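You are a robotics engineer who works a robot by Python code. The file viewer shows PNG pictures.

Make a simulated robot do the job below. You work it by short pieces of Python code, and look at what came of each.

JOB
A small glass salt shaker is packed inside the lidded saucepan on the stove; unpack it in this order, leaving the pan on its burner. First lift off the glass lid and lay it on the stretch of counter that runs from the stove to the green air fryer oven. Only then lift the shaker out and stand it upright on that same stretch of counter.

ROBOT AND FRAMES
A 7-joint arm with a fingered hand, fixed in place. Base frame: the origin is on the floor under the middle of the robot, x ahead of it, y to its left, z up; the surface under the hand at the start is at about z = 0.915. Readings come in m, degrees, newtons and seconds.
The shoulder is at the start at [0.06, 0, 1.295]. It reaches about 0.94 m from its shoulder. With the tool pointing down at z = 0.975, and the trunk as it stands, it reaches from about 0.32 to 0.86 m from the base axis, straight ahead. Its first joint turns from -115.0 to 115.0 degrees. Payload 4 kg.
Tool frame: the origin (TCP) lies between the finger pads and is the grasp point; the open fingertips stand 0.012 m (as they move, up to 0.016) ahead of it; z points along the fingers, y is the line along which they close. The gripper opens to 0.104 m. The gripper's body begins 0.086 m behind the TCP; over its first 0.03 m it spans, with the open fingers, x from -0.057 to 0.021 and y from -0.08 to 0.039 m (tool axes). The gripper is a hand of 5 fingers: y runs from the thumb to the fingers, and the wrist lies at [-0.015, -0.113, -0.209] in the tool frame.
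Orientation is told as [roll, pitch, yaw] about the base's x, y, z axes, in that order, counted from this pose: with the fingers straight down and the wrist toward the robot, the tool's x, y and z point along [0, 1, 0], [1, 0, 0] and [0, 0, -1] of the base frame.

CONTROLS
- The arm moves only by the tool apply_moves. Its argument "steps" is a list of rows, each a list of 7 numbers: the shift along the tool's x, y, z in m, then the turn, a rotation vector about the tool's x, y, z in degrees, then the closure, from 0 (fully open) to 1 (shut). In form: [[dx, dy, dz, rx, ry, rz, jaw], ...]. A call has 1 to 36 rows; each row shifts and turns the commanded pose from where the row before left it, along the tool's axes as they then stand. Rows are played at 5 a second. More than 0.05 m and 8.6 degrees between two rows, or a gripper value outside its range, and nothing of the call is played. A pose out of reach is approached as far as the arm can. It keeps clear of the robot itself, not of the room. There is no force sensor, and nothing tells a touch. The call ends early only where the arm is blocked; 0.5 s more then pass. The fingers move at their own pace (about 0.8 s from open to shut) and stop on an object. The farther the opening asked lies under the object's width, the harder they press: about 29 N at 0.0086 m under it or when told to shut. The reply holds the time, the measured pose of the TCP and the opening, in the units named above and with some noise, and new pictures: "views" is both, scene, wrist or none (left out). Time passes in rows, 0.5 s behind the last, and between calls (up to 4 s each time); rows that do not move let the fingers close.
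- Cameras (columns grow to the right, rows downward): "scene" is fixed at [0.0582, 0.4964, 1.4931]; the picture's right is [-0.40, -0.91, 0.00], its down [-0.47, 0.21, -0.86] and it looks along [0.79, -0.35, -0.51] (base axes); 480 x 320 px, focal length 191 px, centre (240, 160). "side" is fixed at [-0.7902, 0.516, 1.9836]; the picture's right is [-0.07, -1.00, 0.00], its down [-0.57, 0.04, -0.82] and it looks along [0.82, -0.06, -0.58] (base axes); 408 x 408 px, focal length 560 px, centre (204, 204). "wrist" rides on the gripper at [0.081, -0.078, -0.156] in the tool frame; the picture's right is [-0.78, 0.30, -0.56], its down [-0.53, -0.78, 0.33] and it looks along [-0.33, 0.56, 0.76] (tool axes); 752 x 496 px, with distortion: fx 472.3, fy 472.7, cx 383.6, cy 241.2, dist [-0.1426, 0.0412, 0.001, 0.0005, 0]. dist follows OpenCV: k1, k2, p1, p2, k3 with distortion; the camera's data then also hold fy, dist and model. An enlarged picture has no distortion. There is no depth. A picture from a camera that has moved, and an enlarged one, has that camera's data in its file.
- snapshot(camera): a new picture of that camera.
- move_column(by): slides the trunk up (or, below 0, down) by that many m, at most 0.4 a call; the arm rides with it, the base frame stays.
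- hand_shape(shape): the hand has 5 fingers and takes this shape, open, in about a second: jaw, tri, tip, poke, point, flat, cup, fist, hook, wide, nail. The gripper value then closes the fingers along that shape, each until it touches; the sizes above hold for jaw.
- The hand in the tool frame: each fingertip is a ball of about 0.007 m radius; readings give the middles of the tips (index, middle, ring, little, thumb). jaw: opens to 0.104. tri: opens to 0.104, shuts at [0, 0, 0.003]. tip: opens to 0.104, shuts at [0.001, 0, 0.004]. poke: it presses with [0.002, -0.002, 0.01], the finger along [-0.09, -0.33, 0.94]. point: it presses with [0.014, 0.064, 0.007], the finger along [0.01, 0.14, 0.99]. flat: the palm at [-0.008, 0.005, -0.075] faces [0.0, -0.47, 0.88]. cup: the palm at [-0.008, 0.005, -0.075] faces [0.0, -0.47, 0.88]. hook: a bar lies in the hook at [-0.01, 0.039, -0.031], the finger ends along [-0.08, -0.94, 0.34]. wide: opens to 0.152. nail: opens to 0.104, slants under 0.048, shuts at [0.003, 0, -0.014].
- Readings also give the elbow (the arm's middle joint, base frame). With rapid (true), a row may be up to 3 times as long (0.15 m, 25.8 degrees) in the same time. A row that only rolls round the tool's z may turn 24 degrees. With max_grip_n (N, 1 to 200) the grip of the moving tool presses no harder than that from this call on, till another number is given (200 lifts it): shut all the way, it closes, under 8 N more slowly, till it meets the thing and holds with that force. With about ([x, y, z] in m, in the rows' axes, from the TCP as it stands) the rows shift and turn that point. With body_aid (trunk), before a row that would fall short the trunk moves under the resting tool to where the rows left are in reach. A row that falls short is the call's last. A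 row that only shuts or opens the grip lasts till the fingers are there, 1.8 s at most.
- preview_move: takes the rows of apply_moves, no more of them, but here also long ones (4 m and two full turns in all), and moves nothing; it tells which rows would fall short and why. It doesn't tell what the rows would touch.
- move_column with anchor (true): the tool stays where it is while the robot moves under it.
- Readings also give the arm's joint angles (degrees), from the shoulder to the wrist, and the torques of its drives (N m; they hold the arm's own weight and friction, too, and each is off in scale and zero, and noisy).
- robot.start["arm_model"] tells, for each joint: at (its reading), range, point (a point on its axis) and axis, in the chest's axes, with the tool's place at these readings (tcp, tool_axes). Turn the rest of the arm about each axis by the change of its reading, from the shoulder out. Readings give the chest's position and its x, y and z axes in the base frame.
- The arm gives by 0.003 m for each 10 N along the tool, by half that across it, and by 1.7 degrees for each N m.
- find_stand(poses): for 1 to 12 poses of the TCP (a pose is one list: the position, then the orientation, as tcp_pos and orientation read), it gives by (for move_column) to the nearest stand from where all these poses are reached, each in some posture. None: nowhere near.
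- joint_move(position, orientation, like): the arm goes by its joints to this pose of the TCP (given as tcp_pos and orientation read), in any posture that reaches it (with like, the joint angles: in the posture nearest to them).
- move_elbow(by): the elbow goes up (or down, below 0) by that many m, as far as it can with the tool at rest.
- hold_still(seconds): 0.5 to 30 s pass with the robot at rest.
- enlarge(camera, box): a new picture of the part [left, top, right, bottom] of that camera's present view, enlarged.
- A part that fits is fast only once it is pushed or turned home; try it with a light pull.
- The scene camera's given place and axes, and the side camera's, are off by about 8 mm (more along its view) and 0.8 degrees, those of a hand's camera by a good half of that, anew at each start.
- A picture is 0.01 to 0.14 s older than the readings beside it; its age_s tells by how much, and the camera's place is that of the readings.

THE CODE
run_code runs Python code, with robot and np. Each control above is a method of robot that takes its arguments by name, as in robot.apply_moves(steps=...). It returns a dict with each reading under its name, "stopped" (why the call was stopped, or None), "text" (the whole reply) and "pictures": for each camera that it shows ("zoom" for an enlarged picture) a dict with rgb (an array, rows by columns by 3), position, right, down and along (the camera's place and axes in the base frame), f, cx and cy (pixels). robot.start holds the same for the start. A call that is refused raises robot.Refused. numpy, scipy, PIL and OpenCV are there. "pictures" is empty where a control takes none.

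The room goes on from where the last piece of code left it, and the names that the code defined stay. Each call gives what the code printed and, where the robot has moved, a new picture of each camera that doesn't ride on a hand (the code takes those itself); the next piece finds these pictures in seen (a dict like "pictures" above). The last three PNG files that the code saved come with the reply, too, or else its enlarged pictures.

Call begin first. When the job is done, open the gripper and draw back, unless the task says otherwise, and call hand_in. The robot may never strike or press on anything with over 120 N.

Request:
begin()

```text
The code runs in /workdir/runs/start0.
time: 0.0
tcp_pos: [0.5017, 0.2314, 1.2708]
orientation: [-0.1, 0.0, 0.0]
grip_width: 0.1034
shape: jaw
fingertips: [[0.0066, 0.0581, 0.003], [-0.0109, 0.0589, 0.0037], [-0.0279, 0.0588, -0.0002], [-0.0432, 0.0572, -0.0194], [0.0001, -0.0592, 0.0018]]
joint angles: [-20.6, 13.2, 14.7, 103.5, -39.2, 38.1, 59.9]
joint torques: [1.13, -16.34, 0.83, -7.36, -0.55, -0.5, 0.05]
elbow: [0.137, 0.0293, 1.6327]
trunk travel left (down, up): [-0.875, 0.115]
chest position: [0.0018, 0.0026, 1.2951]
chest axes: [[1.0, 0.0, -0.001], [0.0, 1.0, -0.0012], [0.001, 0.0012, 1.0]]
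at 0 s; pictures: scene, side
```

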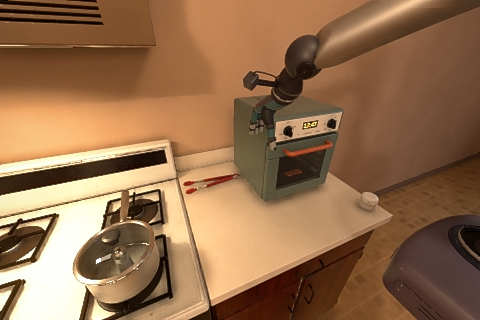

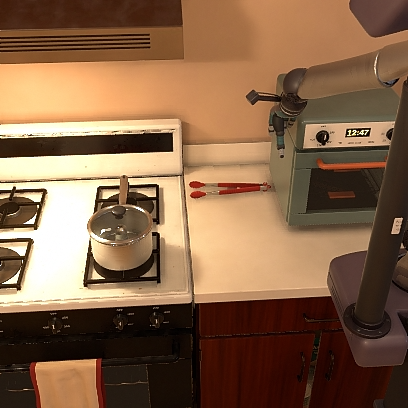

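```python
import json
from PIL import Image
print({k:v for k,v in robot.start.items() if k not in('pictures','text')})
for k,p in robot.start['pictures'].items():
    print(k,{a:b for a,b in p.items() if a!='rgb'})
z1=robot.enlarge(camera='scene',box=[60,180,200,320])
z2=robot.enlarge(camera='side',box=[70,165,190,285])
w=robot.snapshot(camera='wrist')
print(w['text'])
Image.fromarray(z1['pictures']['zoom']['rgb']).save('z1.png')
Image.fromarray(z2['pictures']['zoom']['rgb']).save('z2.png')
Image.fromarray(w['pictures']['wrist']['rgb']).save('w.png')
print({a:b for a,b in w['pictures']['wrist'].items() if a!='rgb'})
```

```text
{'stopped': None, 'time': 0.0, 'tcp_pos': [0.5017, 0.2314, 1.2708], 'orientation': [-0.1, 0.0, 0.0], 'grip_width': 0.1034, 'shape': 'jaw', 'fingertips': [[0.0066, 0.0581, 0.003], [-0.0109, 0.0589, 0.0037], [-0.0279, 0.0588, -0.0002], [-0.0432, 0.0572, -0.0194], [0.0001, -0.0592, 0.0018]], 'joint angles': [-20.6, 13.2, 14.7, 103.5, -39.2, 38.1, 59.9], 'joint torques': [1.13, -16.34, 0.83, -7.36, -0.55, -0.5, 0.05], 'elbow': [0.137, 0.0293, 1.6327], 'trunk travel left (down, up)': [-0.875, 0.115], 'chest position': [0.0018, 0.0026, 1.2951], 'chest axes': [[1.0, 0.0, -0.001], [0.0, 1.0, -0.0012], [0.001, 0.0012, 1.0]], 'arm_model': {'at': [-20.59, 13.16, 14.7, 103.5, -39.16, 38.14, 59.9], 'range': [[-112.0, 112.0], [-18.0, 155.0], [-147.0, 147.0], [2.0, 152.0], [-164.0, 164.0], [-115.0, 115.0], [-172.0, 172.0]], 'point': [[0.0588, -0.0015, -0.0998], [0.0587, -0.0016, 0.0002], [0.081, 0.0067, 0.1024], [0.1329, 0.026, 0.3411], [0.2137, 0.0859, 0.2918], [0.3854, 0.2133, 0.1871], [0.4275, 0.2134, 0.1312]], 'axis': [[0.001, 0.0012, -1.0], [-0.3517, 0.9361, 0.0008], [0.2122, 0.0789, 0.974], [-0.5716, 0.8185, 0.0582], [0.7212, 0.535, -0.4401], [-0.6904, 0.5023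, -0.5207], [0.6027, 0.0012, -0.798]], 'slides': [False, False, False, False, False, False, False], 'tcp': [0.4991, 0.2286, -0.022], 'tool_axes': [[0.0, 1.0, 0.0015], [1.0, 0.0, 0.0011], [0.0011, 0.0015, -1.0]]}}
scene {'position': array([0.0582, 0.4964, 1.4931]), 'right': array([-0.4042, -0.9147,  0.    ]), 'down': array([-0.4686,  0.2071, -0.8588]), 'along': array([ 0.7855, -0.3471, -0.5123]), 'f': 190.7, 'cx': 240.0, 'cy': 160.0, 'age_s': 0.043}
wrist {'position': array([0.4241, 0.313 , 1.4278]), 'right': array([ 0.2973, -0.7751,  0.5575]), 'down': array([-0.7771, -0.5357, -0.3304]), 'along': array([ 0.5548, -0.335 , -0.7616]), 'f': 472.3, 'cx': 383.6, 'cy': 241.2, 'fy': 472.7, 'dist': array([-0.1426,  0.0412,  0.001 ,  0.0005,  0.    ]), 'model': 'radial', 'age_s': 0.035}
side {'position': array([-0.7902,  0.516 ,  1.9836]), 'right': array([-0.0724, -0.9974,  0.    ]), 'down': array([-0.574 ,  0.0417, -0.8178]), 'along': array([ 0.8157, -0.0592, -0.5755]), 'f': 560.5, 'cx': 204.0, 'cy': 204.0, 'age_s': 0.054}
taken
{'position': array([0.4241, 0.313 , 1.4278]), 'right': array([ 0.2973, -0.7751,  0.5575]), 'down': array([-0.7771, -0.5357, -0.3304]), 'along': array([ 0.5548, -0.335 , -0.7616]), 'f': 472.3, 'cx': 383.6, 'cy': 241.2, 'fy': 472.7, 'dist': array([-0.1426,  0.0412,  0.001 ,  0.0005,  0.    ]), 'model': 'radial', 'age_s': 0.035}
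at 0 s; pictures: z1.png, z2.png, w.png
```

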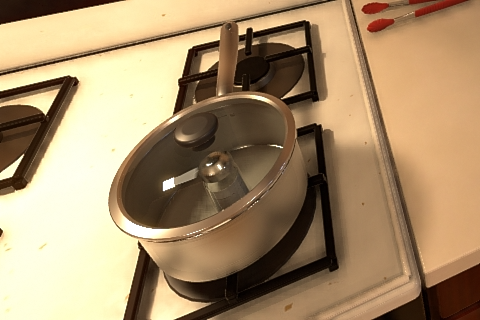

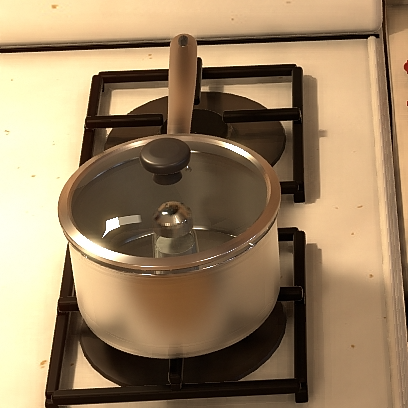

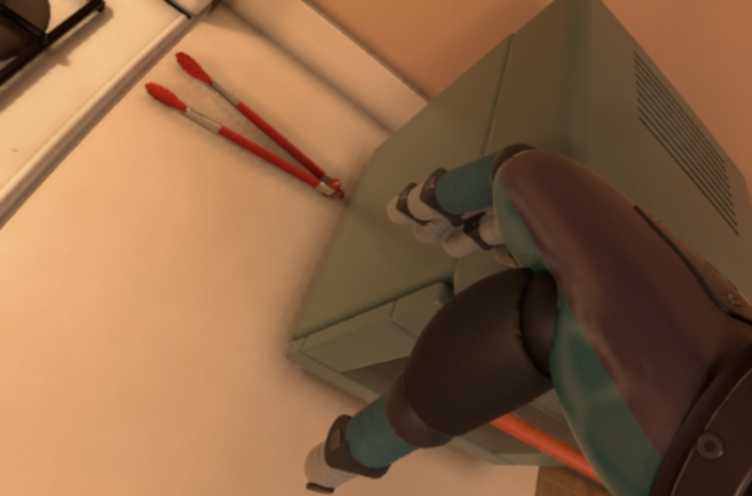

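```python
import cv2
from scipy.spatial.transform import Rotation as Ro
def ray(p,u,v):
    if 'dist' in p and p.get('dist') is not None and np.any(p['dist']):
        K=np.array([[p['f'],0,p['cx']],[0,p.get('fy',p['f']),p['cy']],[0,0,1]])
        x,y=cv2.undistortPointsIter(np.array([[[u,v]]],float),K,np.array(p['dist'],float),None,None,(3,100,1e-9))[0,0]
    else:
        x=(u-p['cx'])/p['f']; y=(v-p['cy'])/p.get('fy',p['f'])
    d=x*np.array(p['right'])+y*np.array(p['down'])+np.array(p['along'])
    return np.array(p['position']),d/np.linalg.norm(d)
def tri(*obs):
    A=np.zeros((3,3));b=np.zeros(3);R=[]
    for p,u,v in obs:
        o,d=ray(p,u,v);M=np.eye(3)-np.outer(d,d);A+=M;b+=M@o;R.append((o,M))
    X=np.linalg.solve(A,b)
    return X.round(4),[round(float(np.linalg.norm(M@(X-o))),4) for o,M in R]
def onz(p,u,v,z):
    o,d=ray(p,u,v);return (o+d*(z-o[2])/d[2]).round(4)
def proj(p,X):
    X=np.atleast_2d(X)-np.array(p['position'])
    c=np.stack([X@p['right'],X@p['down'],X@p['along']],1)
    K=np.array([[p['f'],0,p['cx']],[0,p.get('fy',p['f']),p['cy']],[0,0,1]])
    D=np.array(p['dist'],float) if p.get('dist') is not None else np.zeros(5)
    return cv2.projectPoints(c,np.zeros(3),np.zeros(3),K,D)[0][:,0]
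Z1=z1['pictures']['zoom'];Z2=z2['pictures']['zoom']
print({a:b for a,b in Z1.items() if a!='rgb'},Z1['rgb'].shape)
print({a:b for a,b in Z2.items() if a!='rgb'},Z2['rgb'].shape)
print('knob',tri((Z1,196,126),(Z2,165,152)))
print('shaker top',tri((Z1,212,158),(Z2,172,208)))
print('handle hole',tri((Z1,228,28),(Z2,183,41)))
print('grate corner',tri((Z1,334,265),(Z2,301,390)))
S=robot.start['pictures']['scene'];D=robot.start['pictures']['side'];W0=w['pictures']['wrist']
print('tong',tri((S,185,184),(D,190,185),(W0,177,54)))
print('counter front left',tri((S,211,302),(D,194,294)))
for n,(u,v) in dict(fl=(194,294),fr=(330,286),oven=(287,228),ovenb=(270,180),bl=(184,167)).items(): print(n,onz(D,u,v,0.915))
for n,(u,v) in dict(fl=(211,302),fr=(391,216),oven=(265,203),bl=(178,173)).items(): print(n,onz(S,u,v,0.915))
```

```text
{'position': array([0.0582, 0.4964, 1.4931]), 'right': array([-0.4042, -0.9147,  0.    ]), 'down': array([-0.4686,  0.2071, -0.8588]), 'along': array([ 0.7855, -0.3471, -0.5123]), 'f': 435.9, 'cx': 491.4, 'cy': -45.7, 'age_s': 0.043} (320, 480, 3)
{'position': array([-0.7902,  0.516 ,  1.9836]), 'right': array([-0.0724, -0.9974,  0.    ]), 'down': array([-0.574 ,  0.0417, -0.8178]), 'along': array([ 0.8157, -0.0592, -0.5755]), 'f': 1905.7, 'cx': 455.6, 'cy': 132.6, 'age_s': 0.054} (408, 408, 3)
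knob (array([0.4669, 0.6606, 1.0925]), [0.003, 0.003])
shaker top (array([0.468 , 0.6609, 1.0356]), [0.004, 0.004])
handle hole (array([0.6981, 0.6582, 1.0496]), [0.0007, 0.0007])
grate corner (array([0.3603, 0.5604, 0.9236]), [0.0022, 0.0022])
tong (array([0.847 , 0.4479, 0.9163]), [0.0057, 0.0039, 0.0091])
counter front left (array([0.3102, 0.4662, 0.9104]), [0.0029, 0.0029])
fl [0.3056 0.4635 0.915 ]
fr [0.3096 0.0897 0.915 ]
oven [0.5758 0.157  0.915 ]
ovenb [0.8543 0.1632 0.915 ]
bl [0.9641 0.462  0.915 ]
fl [0.3082 0.4694 0.915 ]
fr [ 0.3061 -0.2678  0.915 ]
oven [0.5715 0.1522 0.915 ]
bl [0.9544 0.4604 0.915 ]
at 0 s; pictures: none, as the robot has not moved
```

```python
print('hood',tri((S,156,45),(D,183,59)))
print('hood2',tri((S,150,0),(D,183,27)))
R0=np.array([[0,1,0],[1,0,0],[0,0,-1.]]).T
def Rm(o): return Ro.from_euler('xyz',o,degrees=True).as_matrix()@R0
def eul(R): return Ro.from_matrix(R@R0.T).as_euler('xyz',degrees=True)
cur={'p':np.array(robot.start['tcp_pos']),'R':Rm([0,0,0]),'g':0.0}
last=robot.start
def rows_to(p,R,g,step=0.03,astep=6,frm=None,n=None):
    f=frm or cur
    p0,Ra,g0=f['p'],f['R'],f['g']
    rv=Ro.from_matrix(Ra.T@R).as_rotvec()
    if n is None: n=max(1,int(np.ceil(np.linalg.norm(p-p0)/step)),int(np.ceil(np.degrees(np.linalg.norm(rv))/astep)))
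    rows=[];Rc=Ra.copy()
    for i in range(n):
        d=Rc.T@((p-p0)/n)
        rows.append([*map(float,d),*map(float,np.degrees(rv/n)),float(g0+(g-g0)*(i+1)/n)])
        Rc=Rc@Ro.from_rotvec(rv/n).as_matrix()
    return rows
def show(r):
    print({k:r.get(k) for k in ('time','stopped','tcp_pos','orientation','grip_width','joint angles','joint torques','elbow')})
def go(p=None,o=None,g=None,step=0.03,astep=6,views='none',pad=0,n=None,**kw):
    global last
    p=cur['p'] if p is None else np.array(p,float)
    R=cur['R'] if o is None else (np.array(o) if np.ndim(o)==2 else Rm(o))
    g=cur['g'] if g is None else g
    rows=rows_to(p,R,g,step,astep,n=n)+[[0,0,0,0,0,0,float(g)]]*pad
    for i in range(0,len(rows),36):
        r=robot.apply_moves(steps=rows[i:i+36],views=views,**kw)
        last=r
        if r['stopped']:
            print('STOPPED',r['text']);cur.update(p=np.array(r['tcp_pos']),R=Rm(r['orientation']),g=g);return r
    cur.update(p=p,R=R,g=g);show(r);return r
def prev(p,o,g=0):
    print(robot.preview_move(steps=rows_to(np.array(p,float),Rm(o),g))['text'])
def snap(name,cam='wrist'):
    p=robot.snapshot(camera=cam)['pictures'][cam];Image.fromarray(p['rgb']).save(name+'.png');return p
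def zoom(name,cam,box):
    p=robot.enlarge(camera=cam,box=box)['pictures']['zoom'];Image.fromarray(p['rgb']).save(name+'.png');return p
prev([0.467,0.66,1.2],[0,0,55])
print(robot.find_stand(poses=[[0.467,0.66,1.2,0,0,55],[0.467,0.66,1.01,0,0,55],[0.62,0.32,0.95,0,0,40],[0.42,0.36,0.97,0,0,40]])['text'])
```

```text
hood (array([0.5075, 0.4719, 1.4951]), [0.0004, 0.0004])
hood2 (array([0.529 , 0.4678, 1.5648]), [0.002, 0.002])
every row is in reach
fingertips at the last pose, as now bent (base frame): [[0.494, 0.71, 1.199], [0.508, 0.701, 1.198], [0.522, 0.692, 1.202], [0.533, 0.681, 1.221], [0.432, 0.611, 1.2]]
by: None
at 0 s; pictures: scene, side
```

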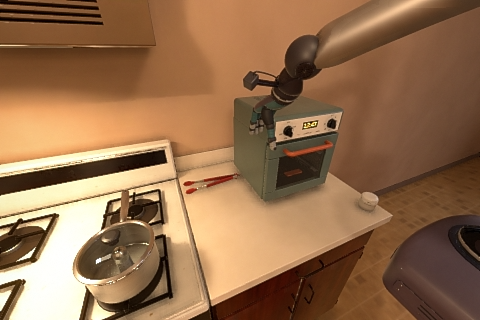

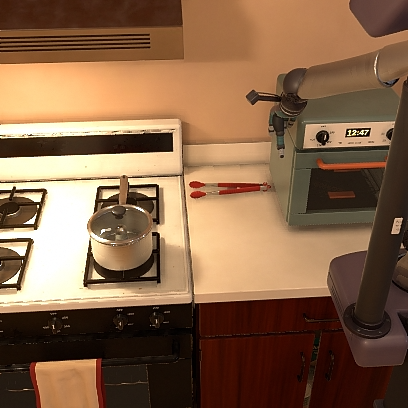

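```python
for P in [[0.467,0.66,1.2,0,0,55],[0.467,0.66,1.08,0,0,55],[0.467,0.66,1.01,0,0,55],[0.467,0.66,1.01,0,0,40],[0.467,0.66,1.01,0,0,70],[0.467,0.66,1.01,0,0,20],[0.62,0.32,0.95,0,0,40],[0.42,0.36,0.97,0,0,40]]:
    print(P,robot.find_stand(poses=[P])['text'])
    prev(P[:3],P[3:])
```

```text
[0.467, 0.66, 1.2, 0, 0, 55] by: 0.1
every row is in reach
fingertips at the last pose, as now bent (base frame): [[0.494, 0.71, 1.199], [0.508, 0.701, 1.198], [0.522, 0.692, 1.202], [0.533, 0.681, 1.221], [0.432, 0.611, 1.2]]
[0.467, 0.66, 1.08, 0, 0, 55] by: 0.0
every row is in reach
fingertips at the last pose, as now bent (base frame): [[0.494, 0.71, 1.079], [0.508, 0.701, 1.078], [0.522, 0.691, 1.082], [0.533, 0.681, 1.101], [0.432, 0.611, 1.08]]
[0.467, 0.66, 1.01, 0, 0, 55] by: -0.1
every row is in reach
fingertips at the last pose, as now bent (base frame): [[0.494, 0.71, 1.009], [0.508, 0.701, 1.008], [0.522, 0.691, 1.012], [0.533, 0.681, 1.031], [0.432, 0.611, 1.01]]
[0.467, 0.66, 1.01, 0, 0, 40] by: -0.1
every row is in reach
fingertips at the last pose, as now bent (base frame): [[0.507, 0.701, 1.009], [0.518, 0.689, 1.008], [0.529, 0.675, 1.012], [0.537, 0.663, 1.031], [0.421, 0.621, 1.01]]
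[0.467, 0.66, 1.01, 0, 0, 70] by: None
every row is in reach
fingertips at the last pose, as now bent (base frame): [[0.48, 0.716, 1.009], [0.496, 0.711, 1.008], [0.512, 0.705, 1.012], [0.526, 0.698, 1.031], [0.446, 0.604, 1.01]]
[0.467, 0.66, 1.01, 0, 0, 20] by: None
every row is in reach
fingertips at the last pose, as now bent (base frame): [[0.518, 0.685, 1.009], [0.525, 0.669, 1.008], [0.531, 0.653, 1.012], [0.534, 0.638, 1.031], [0.41, 0.639, 1.01]]
[0.62, 0.32, 0.95, 0, 0, 40] by: 0.0
every row is in reach
fingertips at the last pose, as now bent (base frame): [[0.659, 0.361, 0.949], [0.671, 0.349, 0.948], [0.682, 0.336, 0.952], [0.69, 0.323, 0.971], [0.573, 0.281, 0.95]]
[0.42, 0.36, 0.97, 0, 0, 40] by: 0.0
every row is in reach
fingertips at the last pose, as now bent (base frame): [[0.459, 0.401, 0.968], [0.471, 0.388, 0.967], [0.482, 0.375, 0.971], [0.49, 0.363, 0.99], [0.374, 0.321, 0.969]]
at 0 s; pictures: scene, side
```

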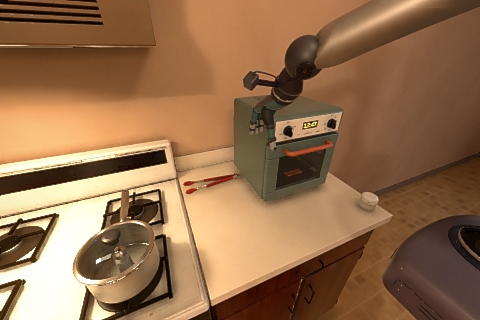

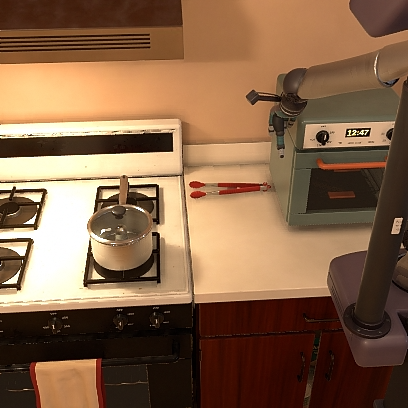

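```python
go([0.45,0.38,1.19],[0,0,35])
Wa=snap('wa')
go([0.42,0.58,1.19],[0,0,50])
Wb=snap('wb')
```

```text
{'time': 2.5, 'stopped': None, 'tcp_pos': [0.4491, 0.3803, 1.1895], 'orientation': [0.1, -0.2, 34.7], 'grip_width': 0.1034, 'joint angles': [-27.4, 26.3, 21.8, 102.4, -45.5, 21.1, 47.6], 'joint torques': [1.57, -20.79, 2.53, -6.3, -0.23, -0.56, 0.02], 'elbow': [0.1988, 0.0751, 1.6102]}
{'time': 4.5, 'stopped': None, 'tcp_pos': [0.4198, 0.5769, 1.1902], 'orientation': [0.0, 0.1, 49.8], 'grip_width': 0.1034, 'joint angles': [-41.6, 47.4, 29.4, 69.9, -45.3, 35.3, 36.2], 'joint torques': [0.8, -28.18, 3.8, -7.46, -0.46, -0.83, 0.07], 'elbow': [0.254, 0.1713, 1.5327]}
at 5 s; pictures: scene, side, wa.png, wb.png
```

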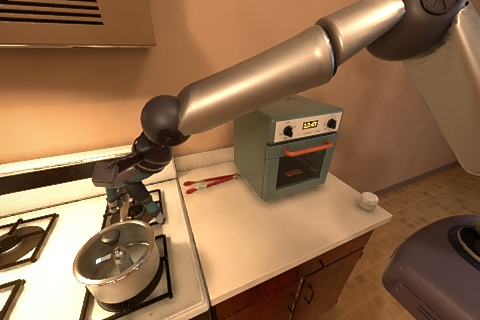

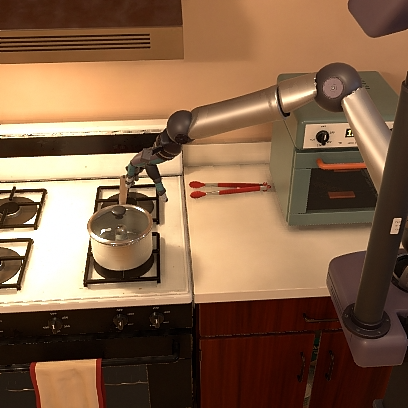

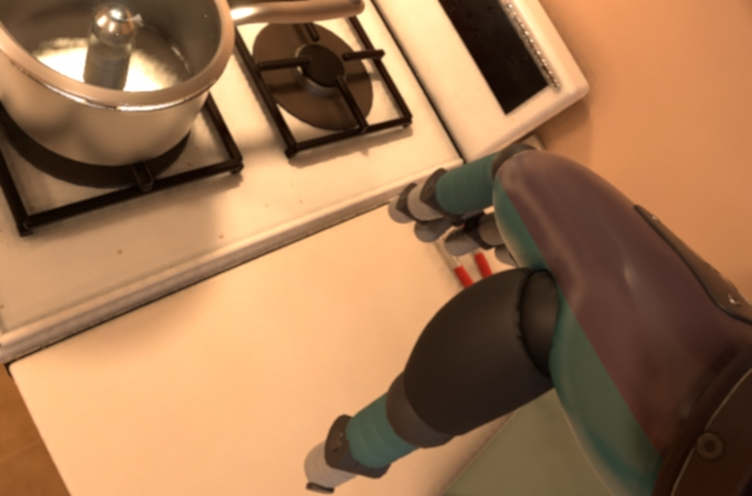

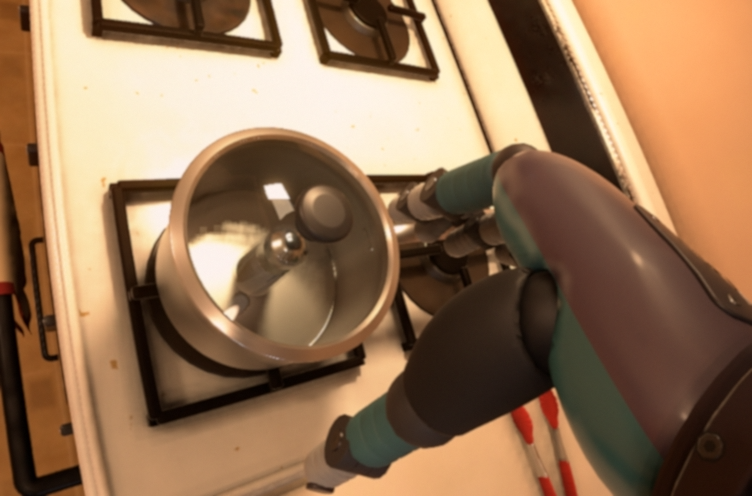

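```python
Zb=zoom('zb','wrist',[150,110,420,380])
go([0.467,0.66,1.17],[0,0,50])
Wc=snap('wc')
u,v=proj(Wc,[0.467,0.66,1.06])[0];print(u,v)
Zc=zoom('zc','wrist',[int(u-150),int(v-150),int(u+150),min(496,int(v+150))])
print(Zb['rgb'].shape,Zc['rgb'].shape)
```

```text
{'time': 5.9, 'stopped': None, 'tcp_pos': [0.4638, 0.6591, 1.171], 'orientation': [0.0, 0.1, 49.8], 'grip_width': 0.1034, 'joint angles': [-48.7, 65.7, 31.1, 38.2, -43.2, 46.0, 24.8], 'joint torques': [0.85, -34.04, 3.13, -6.85, -0.44, -0.9, 0.08], 'elbow': [0.271, 0.24, 1.4414]}
279.0920230438099 360.69647395685973
(497, 752, 3) (497, 752, 3)
at 6 s; pictures: scene, side, zb.png, wc.png, zc.png
```

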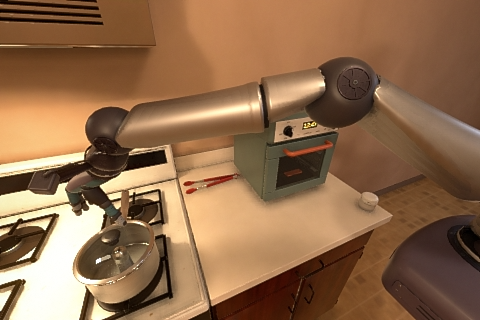

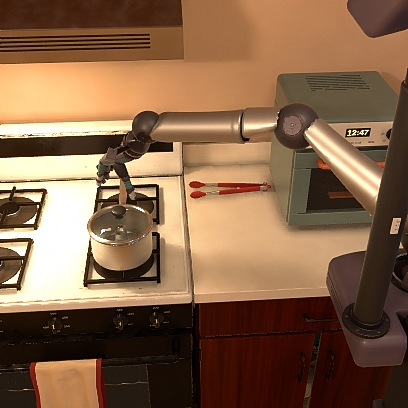

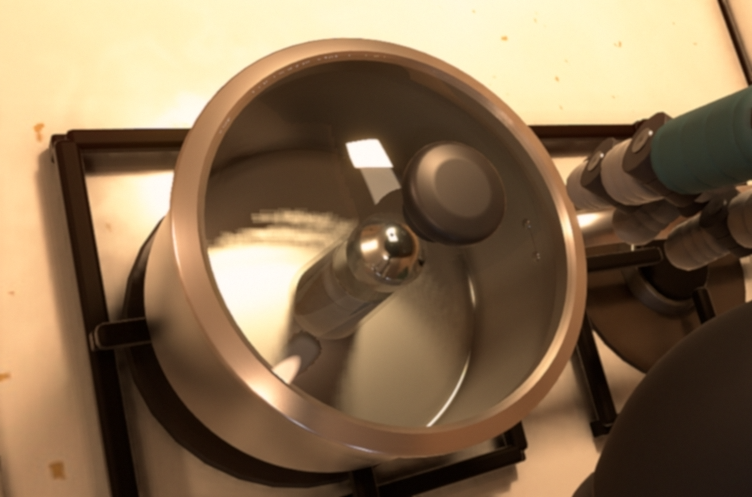

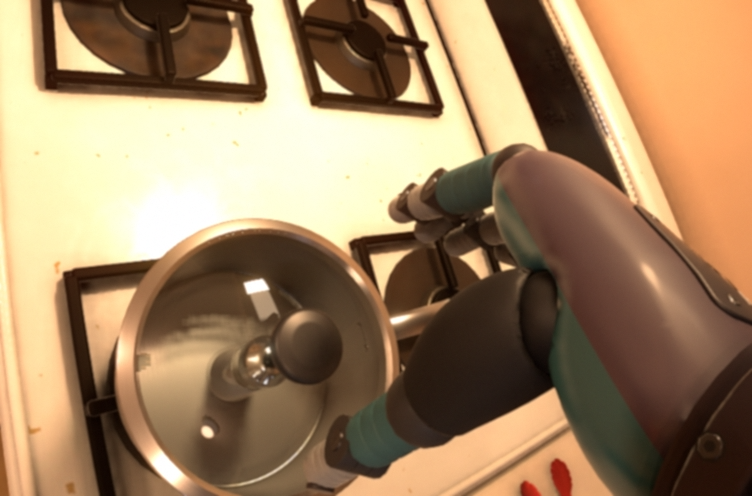

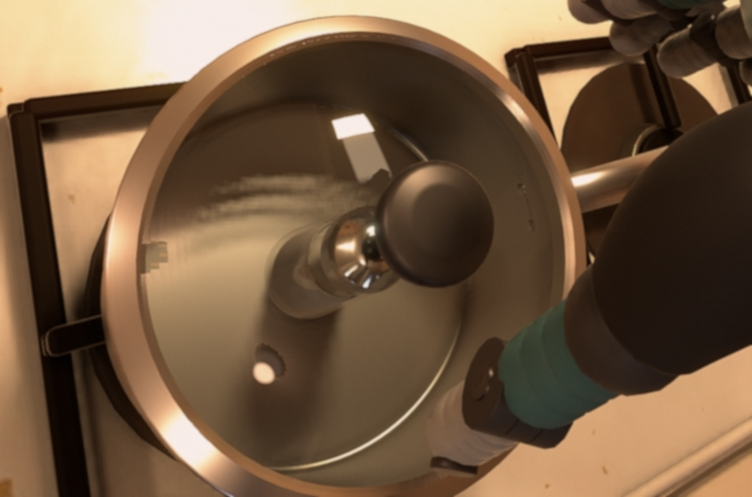

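```python
print('knob mid',tri((Zb,454,192),(Zc,435,223)))
print('knob top',tri((Zb,460,187),(Zc,440,220)))
print('knob mid +fixed',tri((Zb,454,192),(Zc,435,223),(Z1,196,129),(Z2,165,157)))
print('shaker',tri((Zb,388,254),(Zc,366,249),(Wa,116,22)))
from scipy.optimize import least_squares
def fitcirc(obs,x0):
    def res(x):
        out=[]
        for p,pts in obs:
            for u,v in pts:
                X=onz(p,u,v,x[2]) if False else (lambda o,d:o+d*(x[2]-o[2])/d[2])(*ray(p,u,v))
                out.append(np.linalg.norm(X[:2]-x[:2])-x[3])
        return out
    r=least_squares(res,x0);return r.x.round(4),np.std(r.fun).round(4)
ob=[(Zb,[(345,38),(250,67),(190,132),(171,215),(586,270),(560,180),(490,92),(420,53),(550,385)]),(Zc,[(340,15),(240,42),(160,112),(113,210),(104,280),(430,32),(510,87),(567,170),(585,250)]),(Wa,[(234,35),(229,5),(0,52)])]
print(fitcirc(ob[:2],[0.467,0.66,1.05,0.085]))
obk=[(Zb,[(450,141),(403,185),(506,200),(460,245),(415,157),(490,160)]),(Zc,[(435,160),(375,220),(494,225),(437,287)])]
print(fitcirc(obk,[0.467,0.66,1.09,0.02]))
K1=zoom('k1','scene',[90,220,150,260]);K2=zoom('k2','side',[85,190,155,260])
```

```text
knob mid (array([0.4681, 0.663 , 1.0966]), [0.0005, 0.0005])
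knob top (array([0.4681, 0.6632, 1.101 ]), [0.0002, 0.0002])
knob mid +fixed (array([0.4743, 0.6643, 1.0832]), [0.0036, 0.0012, 0.0022, 0.0053])
shaker (array([0.4703, 0.6621, 1.0315]), [0.0021, 0.0009, 0.0023])
(array([0.4693, 0.6629, 1.0516, 0.0902]), np.float64(0.0007))
(array([0.4696, 0.6631, 1.0962, 0.0211]), np.float64(0.0006))
at 6 s; pictures: k1.png, k2.png
```

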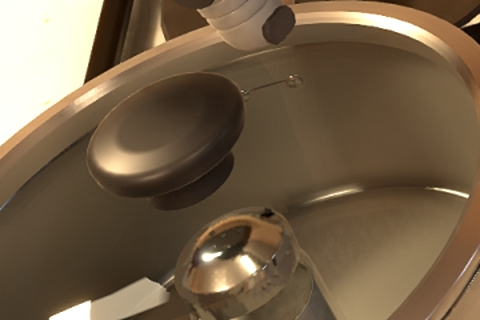

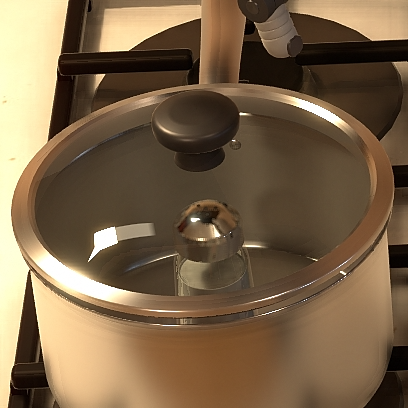

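```python
r=robot.hand_shape(shape='tri');print(r['text'])
r=go([0.469,0.663,1.15],[0,0,50],g=0.35,pad=3);print(r['fingertips'])
Wd=snap('wd')
```

```text
time: 6.8
tcp_pos: [0.466, 0.6609, 1.171]
orientation: [0.0, 0.0, 49.7]
grip_width: 0.102
shape: tri
fingertips: [[0.0079, 0.057, 0.0027], [-0.0092, 0.0594, 0.0042], [-0.0252, -0.0069, -0.0531], [-0.0364, -0.0086, -0.0571], [0.0001, -0.0592, 0.0018]]
joint angles: [-48.8, 65.7, 31.0, 38.3, -43.3, 45.9, 25.0]
joint torques: [1.07, -35.03, 3.54, -7.33, -0.33, -0.79, 0.03]
elbow: [0.271, 0.24, 1.4414]
trunk travel left (down, up): [-0.875, 0.115]
chest position: [0.0021, 0.0033, 1.2948]
chest axes: [[1.0, 0.0, -0.0014], [0.0, 1.0, -0.0027], [0.0014, 0.0027, 1.0]]
{'time': 8.1, 'stopped': None, 'tcp_pos': [0.4676, 0.6633, 1.1506], 'orientation': [0.0, 0.1, 49.7], 'grip_width': 0.0675, 'joint angles': [-49.1, 67.8, 30.4, 37.4, -43.4, 44.5, 25.1], 'joint torques': [1.2, -35.59, 3.49, -6.91, -0.33, -0.82, 0.05], 'elbow': [0.2718, 0.2452, 1.4273]}
[[0.0085, 0.0415, 0.0045], [-0.0088, 0.0408, 0.0038], [-0.0249, -0.0071, -0.0545], [-0.0368, -0.0076, -0.0625], [0.0002, -0.0408, 0.0036]]
at 8 s; pictures: scene, side, wd.png
```

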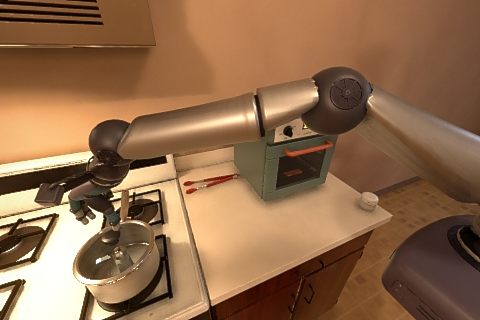

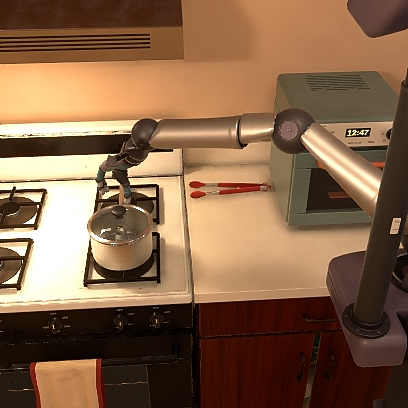

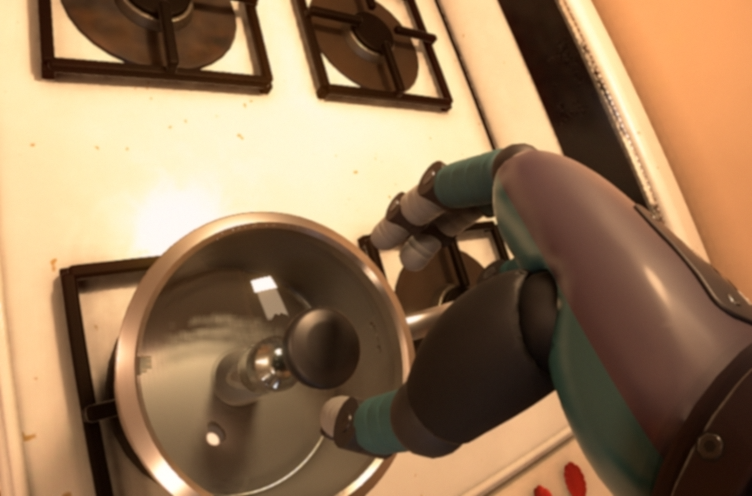

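```python
def tips(r): return np.array(r['tcp_pos'])+np.array(r['fingertips'])@Rm(r['orientation']).T
def overlay(name,p,pts,rad=0.007,circles=(),scale=1):
    im=np.ascontiguousarray(p['rgb'].copy())
    if scale!=1: im=cv2.resize(im,None,fx=scale,fy=scale,interpolation=cv2.INTER_CUBIC)
    for X in pts:
        u,v=proj(p,X)[0];d=np.linalg.norm(X-p['position'])
        cv2.circle(im,(int(round(u*scale)),int(round(v*scale))),max(1,int(round(p['f']*rad/d*scale))),(0,255,0),1)
    for c,rr in circles:
        t=np.linspace(0,2*np.pi,60);P=np.array(c)+rr*np.stack([np.cos(t),np.sin(t),0*t],1)
        cv2.polylines(im,[np.round(proj(p,P)*scale).astype(np.int32)],True,(0,255,255),1)
    Image.fromarray(im).save(name+'.png')
r=go([0.4695,0.663,1.115],pad=2,step=0.015)
Ze=zoom('ze','wrist',[230,190,500,440])
overlay('ze',Ze,tips(r)[[0,1,4]],circles=[([0.469,0.663,1.094],0.0205)])
K1=zoom('k1','scene',[70,195,160,255]);overlay('k1',K1,tips(r)[[0,1,4]],circles=[([0.469,0.663,1.094],0.0205)])
K2=zoom('k2','side',[85,170,155,240]);overlay('k2',K2,tips(r)[[0,1,4]],circles=[([0.469,0.663,1.094],0.0205)])
```

```text
{'time': 9.3, 'stopped': None, 'tcp_pos': [0.4695, 0.6612, 1.1155], 'orientation': [0.0, 0.0, 49.7], 'grip_width': 0.068, 'joint angles': [-48.6, 70.5, 30.9, 38.7, -46.4, 41.3, 27.3], 'joint torques': [1.06, -35.34, 3.54, -6.63, -0.37, -0.83, 0.08], 'elbow': [0.2766, 0.2471, 1.4143]}
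at 9 s; pictures: scene, side, ze.png, k1.png, k2.png
```

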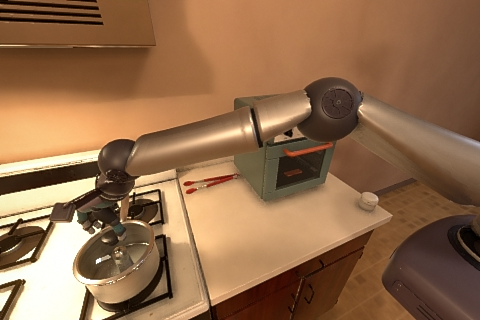

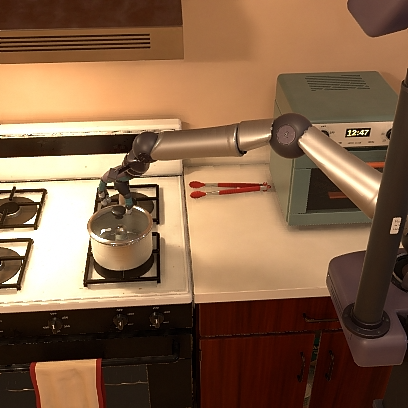

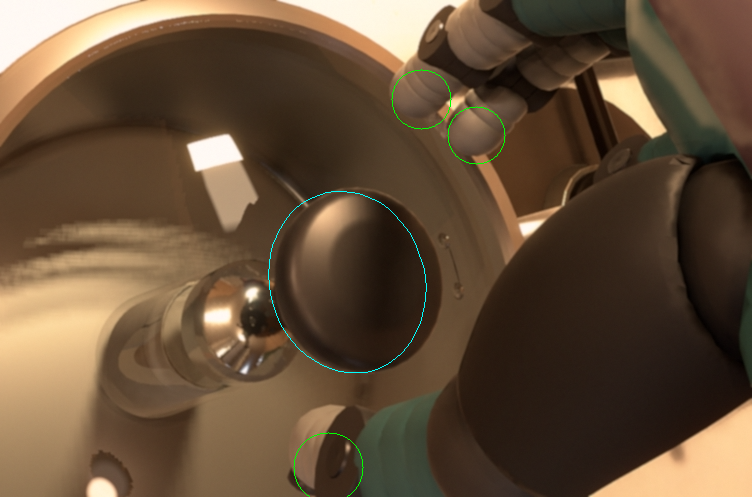

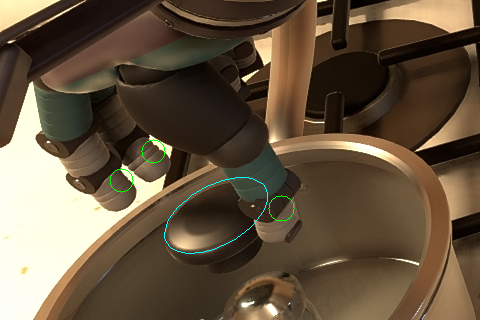

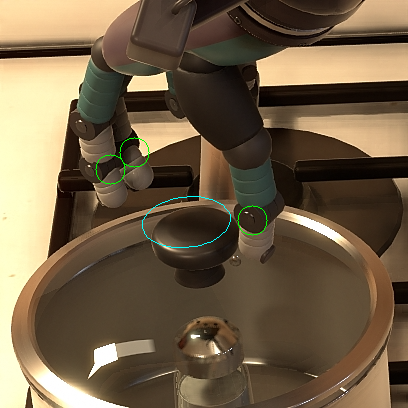

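```python
print(tri((Ze,357+2,278+12),(K1,217+4,226-17),(K2,195-4,237-24)))
print(tri((Ze,357,278),(Zb,454,192),(Zc,435,223)))
print(tri((Ze,420,88),(K1,118+4,196-17),(K2,113-4,193-24)),tips(r)[0])
print(tri((Ze,325,445),(K1,276+4,229-17),(K2,257-4,246-24)),tips(r)[4])
```

```text
(array([0.4665, 0.6598, 1.0996]), [0.0002, 0.0009, 0.0007])
(array([0.4678, 0.6627, 1.0976]), [0.0005, 0.0007, 0.0003])
(array([0.4915, 0.6995, 1.11  ]), [0.0017, 0.001, 0.0007]) [0.4898591  0.69834845 1.111     ]
(array([0.4454, 0.6315, 1.1077]), [0.0015, 0.0007, 0.0019]) [0.44214753 0.62972013 1.1123    ]
at 9 s; pictures: none, as the robot has not moved
```

```python
r=go([0.468,0.662,1.092],pad=2,step=0.008)
K2=zoom('k2a','side',[85,175,155,245])
r=go(g=0.62,n=3,pad=1,max_grip_n=25)
r=go(g=1.0,n=3,pad=3);print(r['fingertips'])
Ze=zoom('ze','wrist',[230,190,500,440])
K1=zoom('k1','scene',[70,200,160,260])
K2=zoom('k2','side',[85,175,155,245])
```

```text
{'time': 10.4, 'stopped': None, 'tcp_pos': [0.4672, 0.6614, 1.0923], 'orientation': [0.0, 0.0, 49.7], 'grip_width': 0.068, 'joint angles': [-48.8, 71.8, 29.7, 39.7, -46.9, 38.9, 28.7], 'joint torques': [1.26, -35.04, 3.37, -6.54, -0.39, -0.87, 0.08], 'elbow': [0.2789, 0.2491, 1.4034]}
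{'time': 12.5, 'stopped': None, 'tcp_pos': [0.4672, 0.6613, 1.0923], 'orientation': [0.0, 0.0, 49.7], 'grip_width': 0.0392, 'joint angles': [-48.8, 71.8, 29.7, 39.7, -46.9, 38.9, 28.7], 'joint torques': [1.07, -35.69, 3.72, -7.01, -0.31, -0.76, 0.04], 'elbow': [0.2789, 0.2491, 1.4034]}
{'time': 15.2, 'stopped': None, 'tcp_pos': [0.4673, 0.6616, 1.0922], 'orientation': [0.0, 0.1, 49.7], 'grip_width': 0.0254, 'joint angles': [-48.8, 71.8, 29.6, 39.9, -46.9, 38.8, 28.8], 'joint torques': [0.99, -39.9, 4.16, -7.93, -0.37, -1.01, 0.08], 'elbow': [0.2789, 0.2491, 1.4034]}
[[0.0082, 0.0199, 0.0044], [-0.0096, 0.019, 0.0027], [-0.025, -0.004, -0.0654], [-0.0361, -0.0051, -0.0706], [-0.0005, -0.0183, 0.0015]]
at 15 s; pictures: scene, side, ze.png, k1.png, k2.png
```

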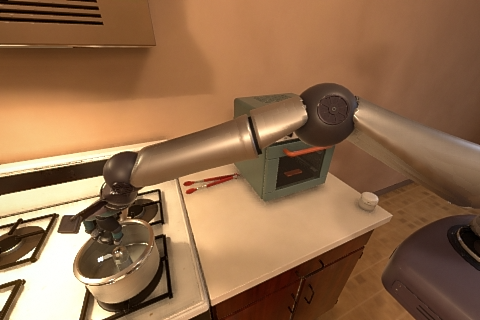

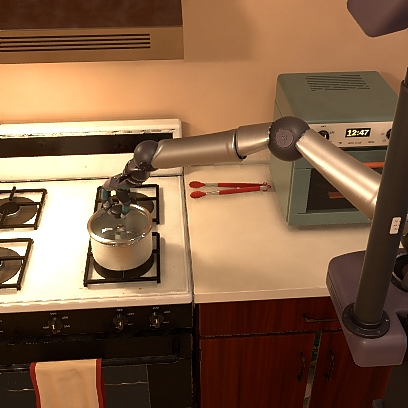

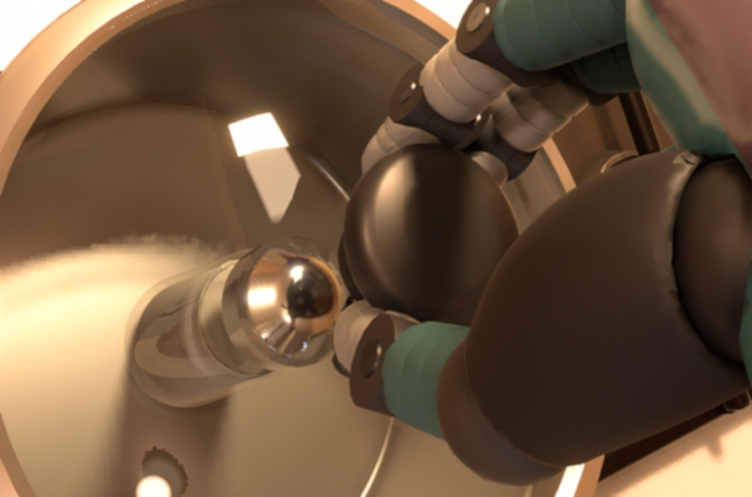

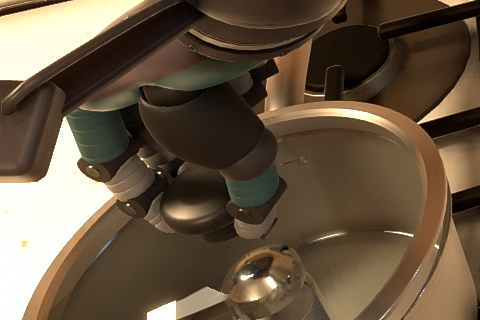

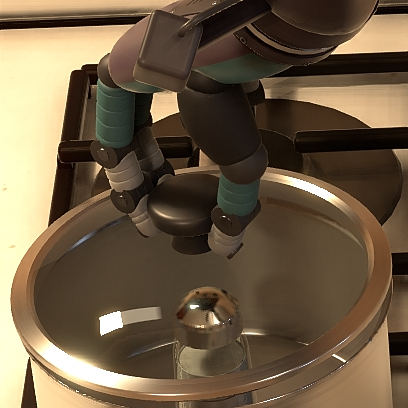

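```python
r=go([0.468,0.662,1.12],step=0.006)
r=go([0.468,0.662,1.16],step=0.01,pad=2);print(r['fingertips'])
Wf=snap('wf')
K1=zoom('k1','scene',[30,160,210,300])
K2=zoom('k2','side',[65,150,175,260])
```

```text
{'time': 17.0, 'stopped': None, 'tcp_pos': [0.4665, 0.6615, 1.1208], 'orientation': [0.0, 0.1, 49.7], 'grip_width': 0.0254, 'joint angles': [-48.7, 69.4, 30.4, 39.5, -45.7, 41.4, 27.4], 'joint torques': [1.11, -38.59, 4.11, -8.08, -0.42, -1.12, 0.06], 'elbow': [0.2736, 0.2453, 1.4161]}
{'time': 18.3, 'stopped': None, 'tcp_pos': [0.466, 0.661, 1.1605], 'orientation': [0.0, 0.1, 49.7], 'grip_width': 0.0254, 'joint angles': [-48.7, 66.9, 31.4, 37.9, -44.1, 45.3, 25.3], 'joint torques': [1.03, -38.88, 4.45, -8.66, -0.33, -1.03, 0.04], 'elbow': [0.2725, 0.2423, 1.4332]}
[[0.0082, 0.0199, 0.0044], [-0.0094, 0.0186, 0.0031], [-0.025, -0.004, -0.0654], [-0.0361, -0.0051, -0.0706], [-0.0005, -0.0183, 0.0015]]
at 18 s; pictures: scene, side, wf.png, k1.png, k2.png
```

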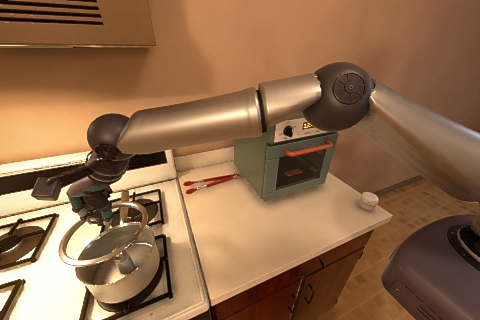

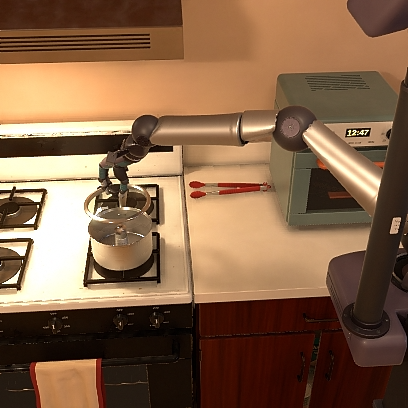

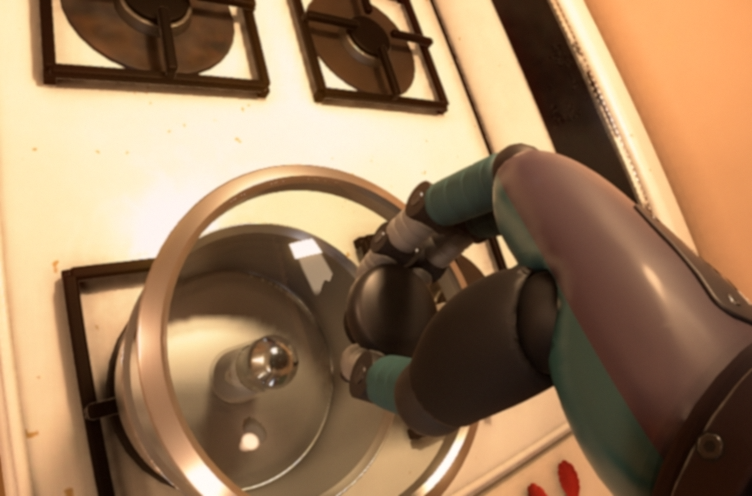

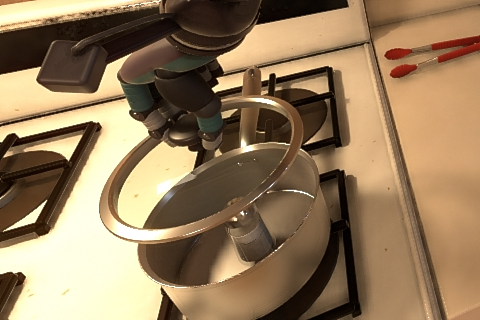

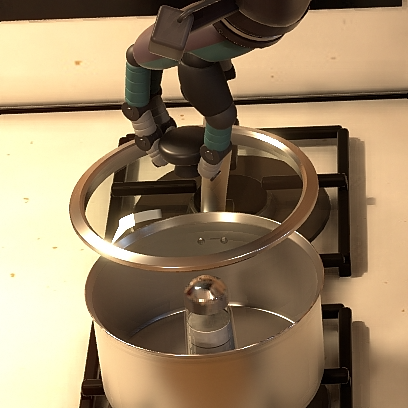

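```python
print('tongs',onz(D,190,195,0.92),onz(D,270,188,0.92),onz(W0,147,87,0.92),onz(W0,343,196,0.92))
print('oven corner',onz(W0,288,357,0.93), 'counter edge',onz(Wa,8,365,0.915),onz(Wa,390,200,0.915))
r=go([0.50,0.42,1.16],[0,0,35],step=0.018,astep=3)
r=go([0.62,0.32,1.06],[0,0,25],step=0.015,astep=3,pad=2);print(r['fingertips'])
Wg=snap('wg')
K1=zoom('k1','scene',[160,130,310,260])
K2=zoom('k2','side',[175,130,305,260])
```

```text
tongs [0.7734 0.4499 0.92  ] [0.7962 0.1734 0.92  ] [0.7826 0.4525 0.92  ] [0.8181 0.1715 0.92  ]
oven corner [0.5803 0.1525 0.93  ] counter edge [0.324 0.466 0.915] [0.7507 0.4702 0.915 ]
{'time': 21.7, 'stopped': None, 'tcp_pos': [0.4994, 0.4183, 1.1609], 'orientation': [0.1, 0.1, 34.9], 'grip_width': 0.0251, 'joint angles': [-29.1, 38.0, 21.0, 89.8, -47.0, 23.0, 45.6], 'joint torques': [1.42, -27.35, 3.38, -7.98, -0.32, -0.8, 0.03], 'elbow': [0.2479, 0.1064, 1.5706]}
{'time': 25.0, 'stopped': None, 'tcp_pos': [0.6176, 0.3189, 1.0624], 'orientation': [-0.2, -0.2, 25.1], 'grip_width': 0.025, 'joint angles': [-20.7, 52.0, 12.9, 82.7, -51.8, 13.2, 47.6], 'joint torques': [1.58, -31.05, 2.71, -7.29, -0.24, -0.81, 0.04], 'elbow': [0.3171, 0.0951, 1.5109]}
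[[0.008, 0.0183, 0.0041], [-0.0098, 0.0189, 0.0025], [-0.025, -0.004, -0.0654], [-0.0361, -0.0051, -0.0706], [-0.0005, -0.0183, 0.0015]]
at 25 s; pictures: scene, side, wg.png, k1.png, k2.png
```

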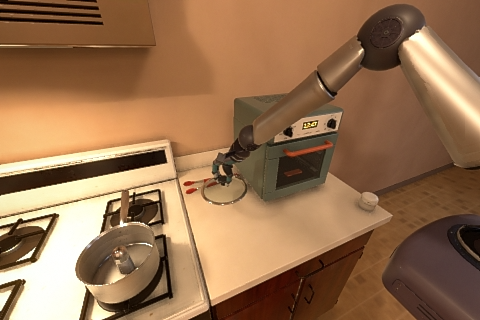

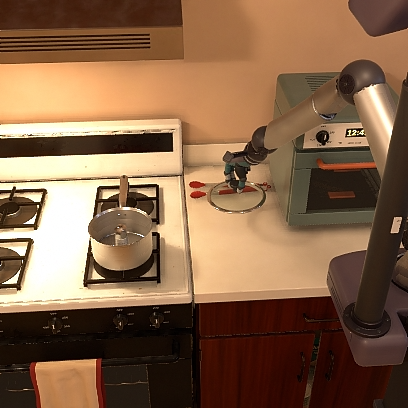

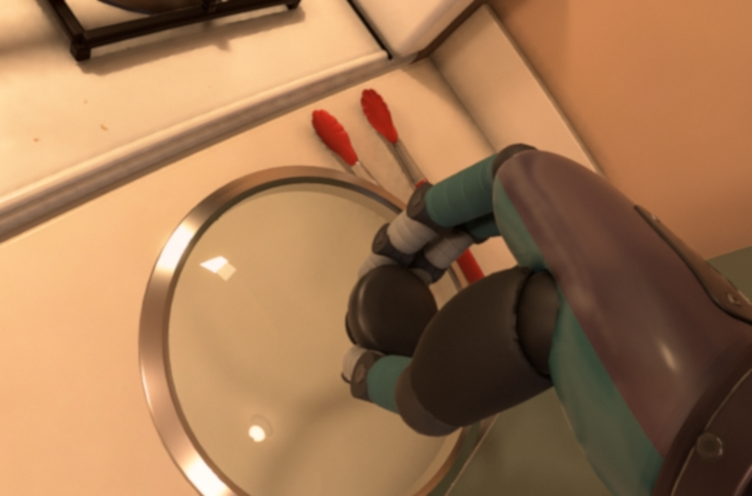

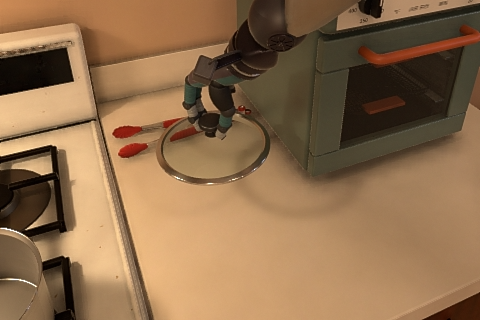

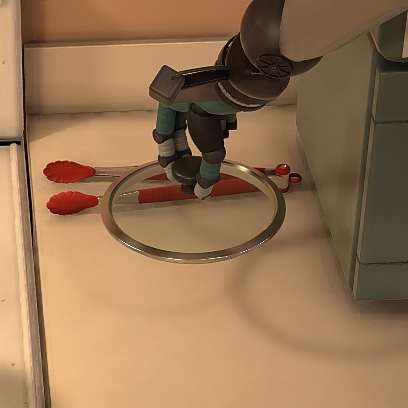

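```python
r=go([0.62,0.32,0.985],step=0.012,pad=2)
Wh=snap('wh')
hist=[]
for z in (0.975,0.969,0.964):
    r=go([0.62,0.32,z],step=0.004,pad=1);print(r['fingertips'][0],r['fingertips'][4])
Wi=snap('wi')
K1=zoom('k1','scene',[180,160,270,230])
K2=zoom('k2','side',[195,180,280,265])
```

```text
{'time': 26.8, 'stopped': None, 'tcp_pos': [0.6177, 0.3205, 0.9862], 'orientation': [-0.2, -0.2, 25.1], 'grip_width': 0.0247, 'joint angles': [-29.1, 60.4, 0.1, 80.4, -51.7, 3.3, 54.8], 'joint torques': [0.84, -32.6, -0.07, -6.59, -0.05, -0.83, 0.1], 'elbow': [0.3236, 0.1468, 1.4672]}
{'time': 28.0, 'stopped': None, 'tcp_pos': [0.6177, 0.3197, 0.9754], 'orientation': [-0.2, -0.2, 25.1], 'grip_width': 0.0247, 'joint angles': [-30.2, 61.7, -1.8, 80.0, -51.2, 1.9, 55.4], 'joint torques': [0.82, -33.98, -0.46, -5.88, -0.04, -0.8, 0.09], 'elbow': [0.3256, 0.1562, 1.4621]}
[0.008, 0.0183, 0.0041] [-0.0005, -0.0183, 0.0015]
{'time': 29.1, 'stopped': None, 'tcp_pos': [0.6194, 0.3173, 0.9696], 'orientation': [-0.2, -0.2, 25.1], 'grip_width': 0.0247, 'joint angles': [-30.9, 62.5, -2.8, 79.7, -50.8, 1.1, 55.8], 'joint torques': [0.79, -33.23, -0.69, -5.96, -0.02, -0.82, 0.09], 'elbow': [0.3254, 0.1582, 1.4583]}
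[0.008, 0.0183, 0.0041] [-0.0005, -0.0183, 0.0015]
{'time': 29.8, 'stopped': None, 'tcp_pos': [0.6183, 0.3205, 0.9648], 'orientation': [-0.2, -0.2, 25.1], 'grip_width': 0.0247, 'joint angles': [-31.4, 63.2, -3.6, 79.5, -50.4, 0.5, 56.0], 'joint torques': [0.76, -32.91, -0.86, -6.32, -0.01, -0.82, 0.1], 'elbow': [0.3259, 0.1651, 1.4561]}
[0.008, 0.0183, 0.0041] [-0.0005, -0.0183, 0.0015]
at 30 s; pictures: scene, side, wi.png, k1.png, k2.png
```

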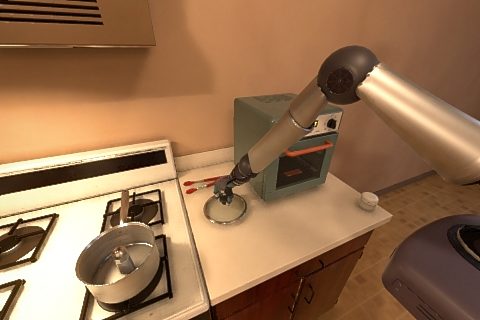

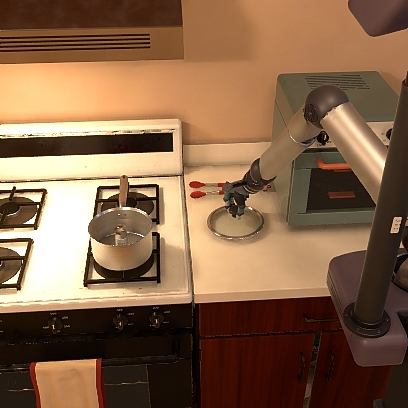

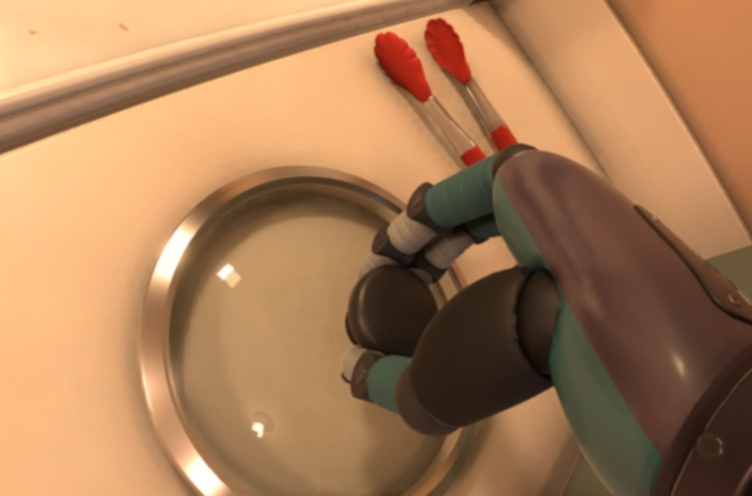

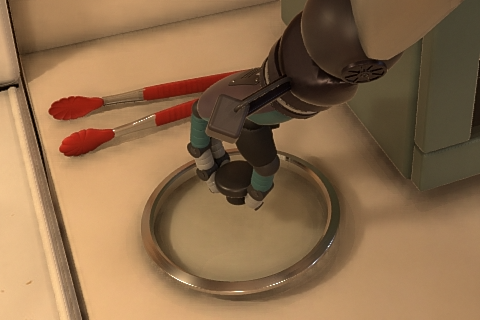

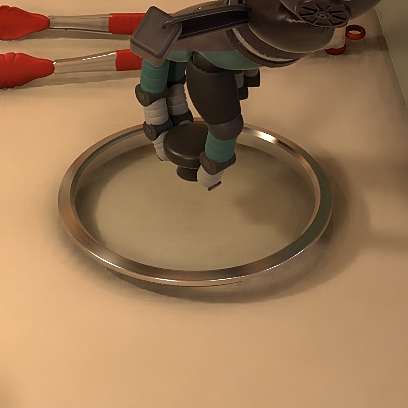

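```python
for z in (0.961,0.959,0.957,0.955,0.953,0.951):
    r=go([0.62,0.32,z],step=0.004,pad=2);print(r['fingertips'][0],r['fingertips'][4])
    if r['joint torques'][5]>-0.62: break
Wi=snap('wi')
K1=zoom('k1','scene',[180,160,270,230])
K2=zoom('k2','side',[195,180,280,265])
```

```text
{'time': 30.5, 'stopped': None, 'tcp_pos': [0.6178, 0.3177, 0.9615], 'orientation': [-0.2, -0.2, 25.1], 'grip_width': 0.0247, 'joint angles': [-31.7, 63.7, -4.0, 79.2, -50.2, 0.2, 56.2], 'joint torques': [1.49, -32.4, -0.27, -6.16, -0.19, -0.59, 0.03], 'elbow': [0.3256, 0.1657, 1.4514]}
[0.008, 0.0183, 0.0041] [-0.0005, -0.0183, 0.0015]
at 30 s; pictures: scene, side, wi.png, k1.png, k2.png
```

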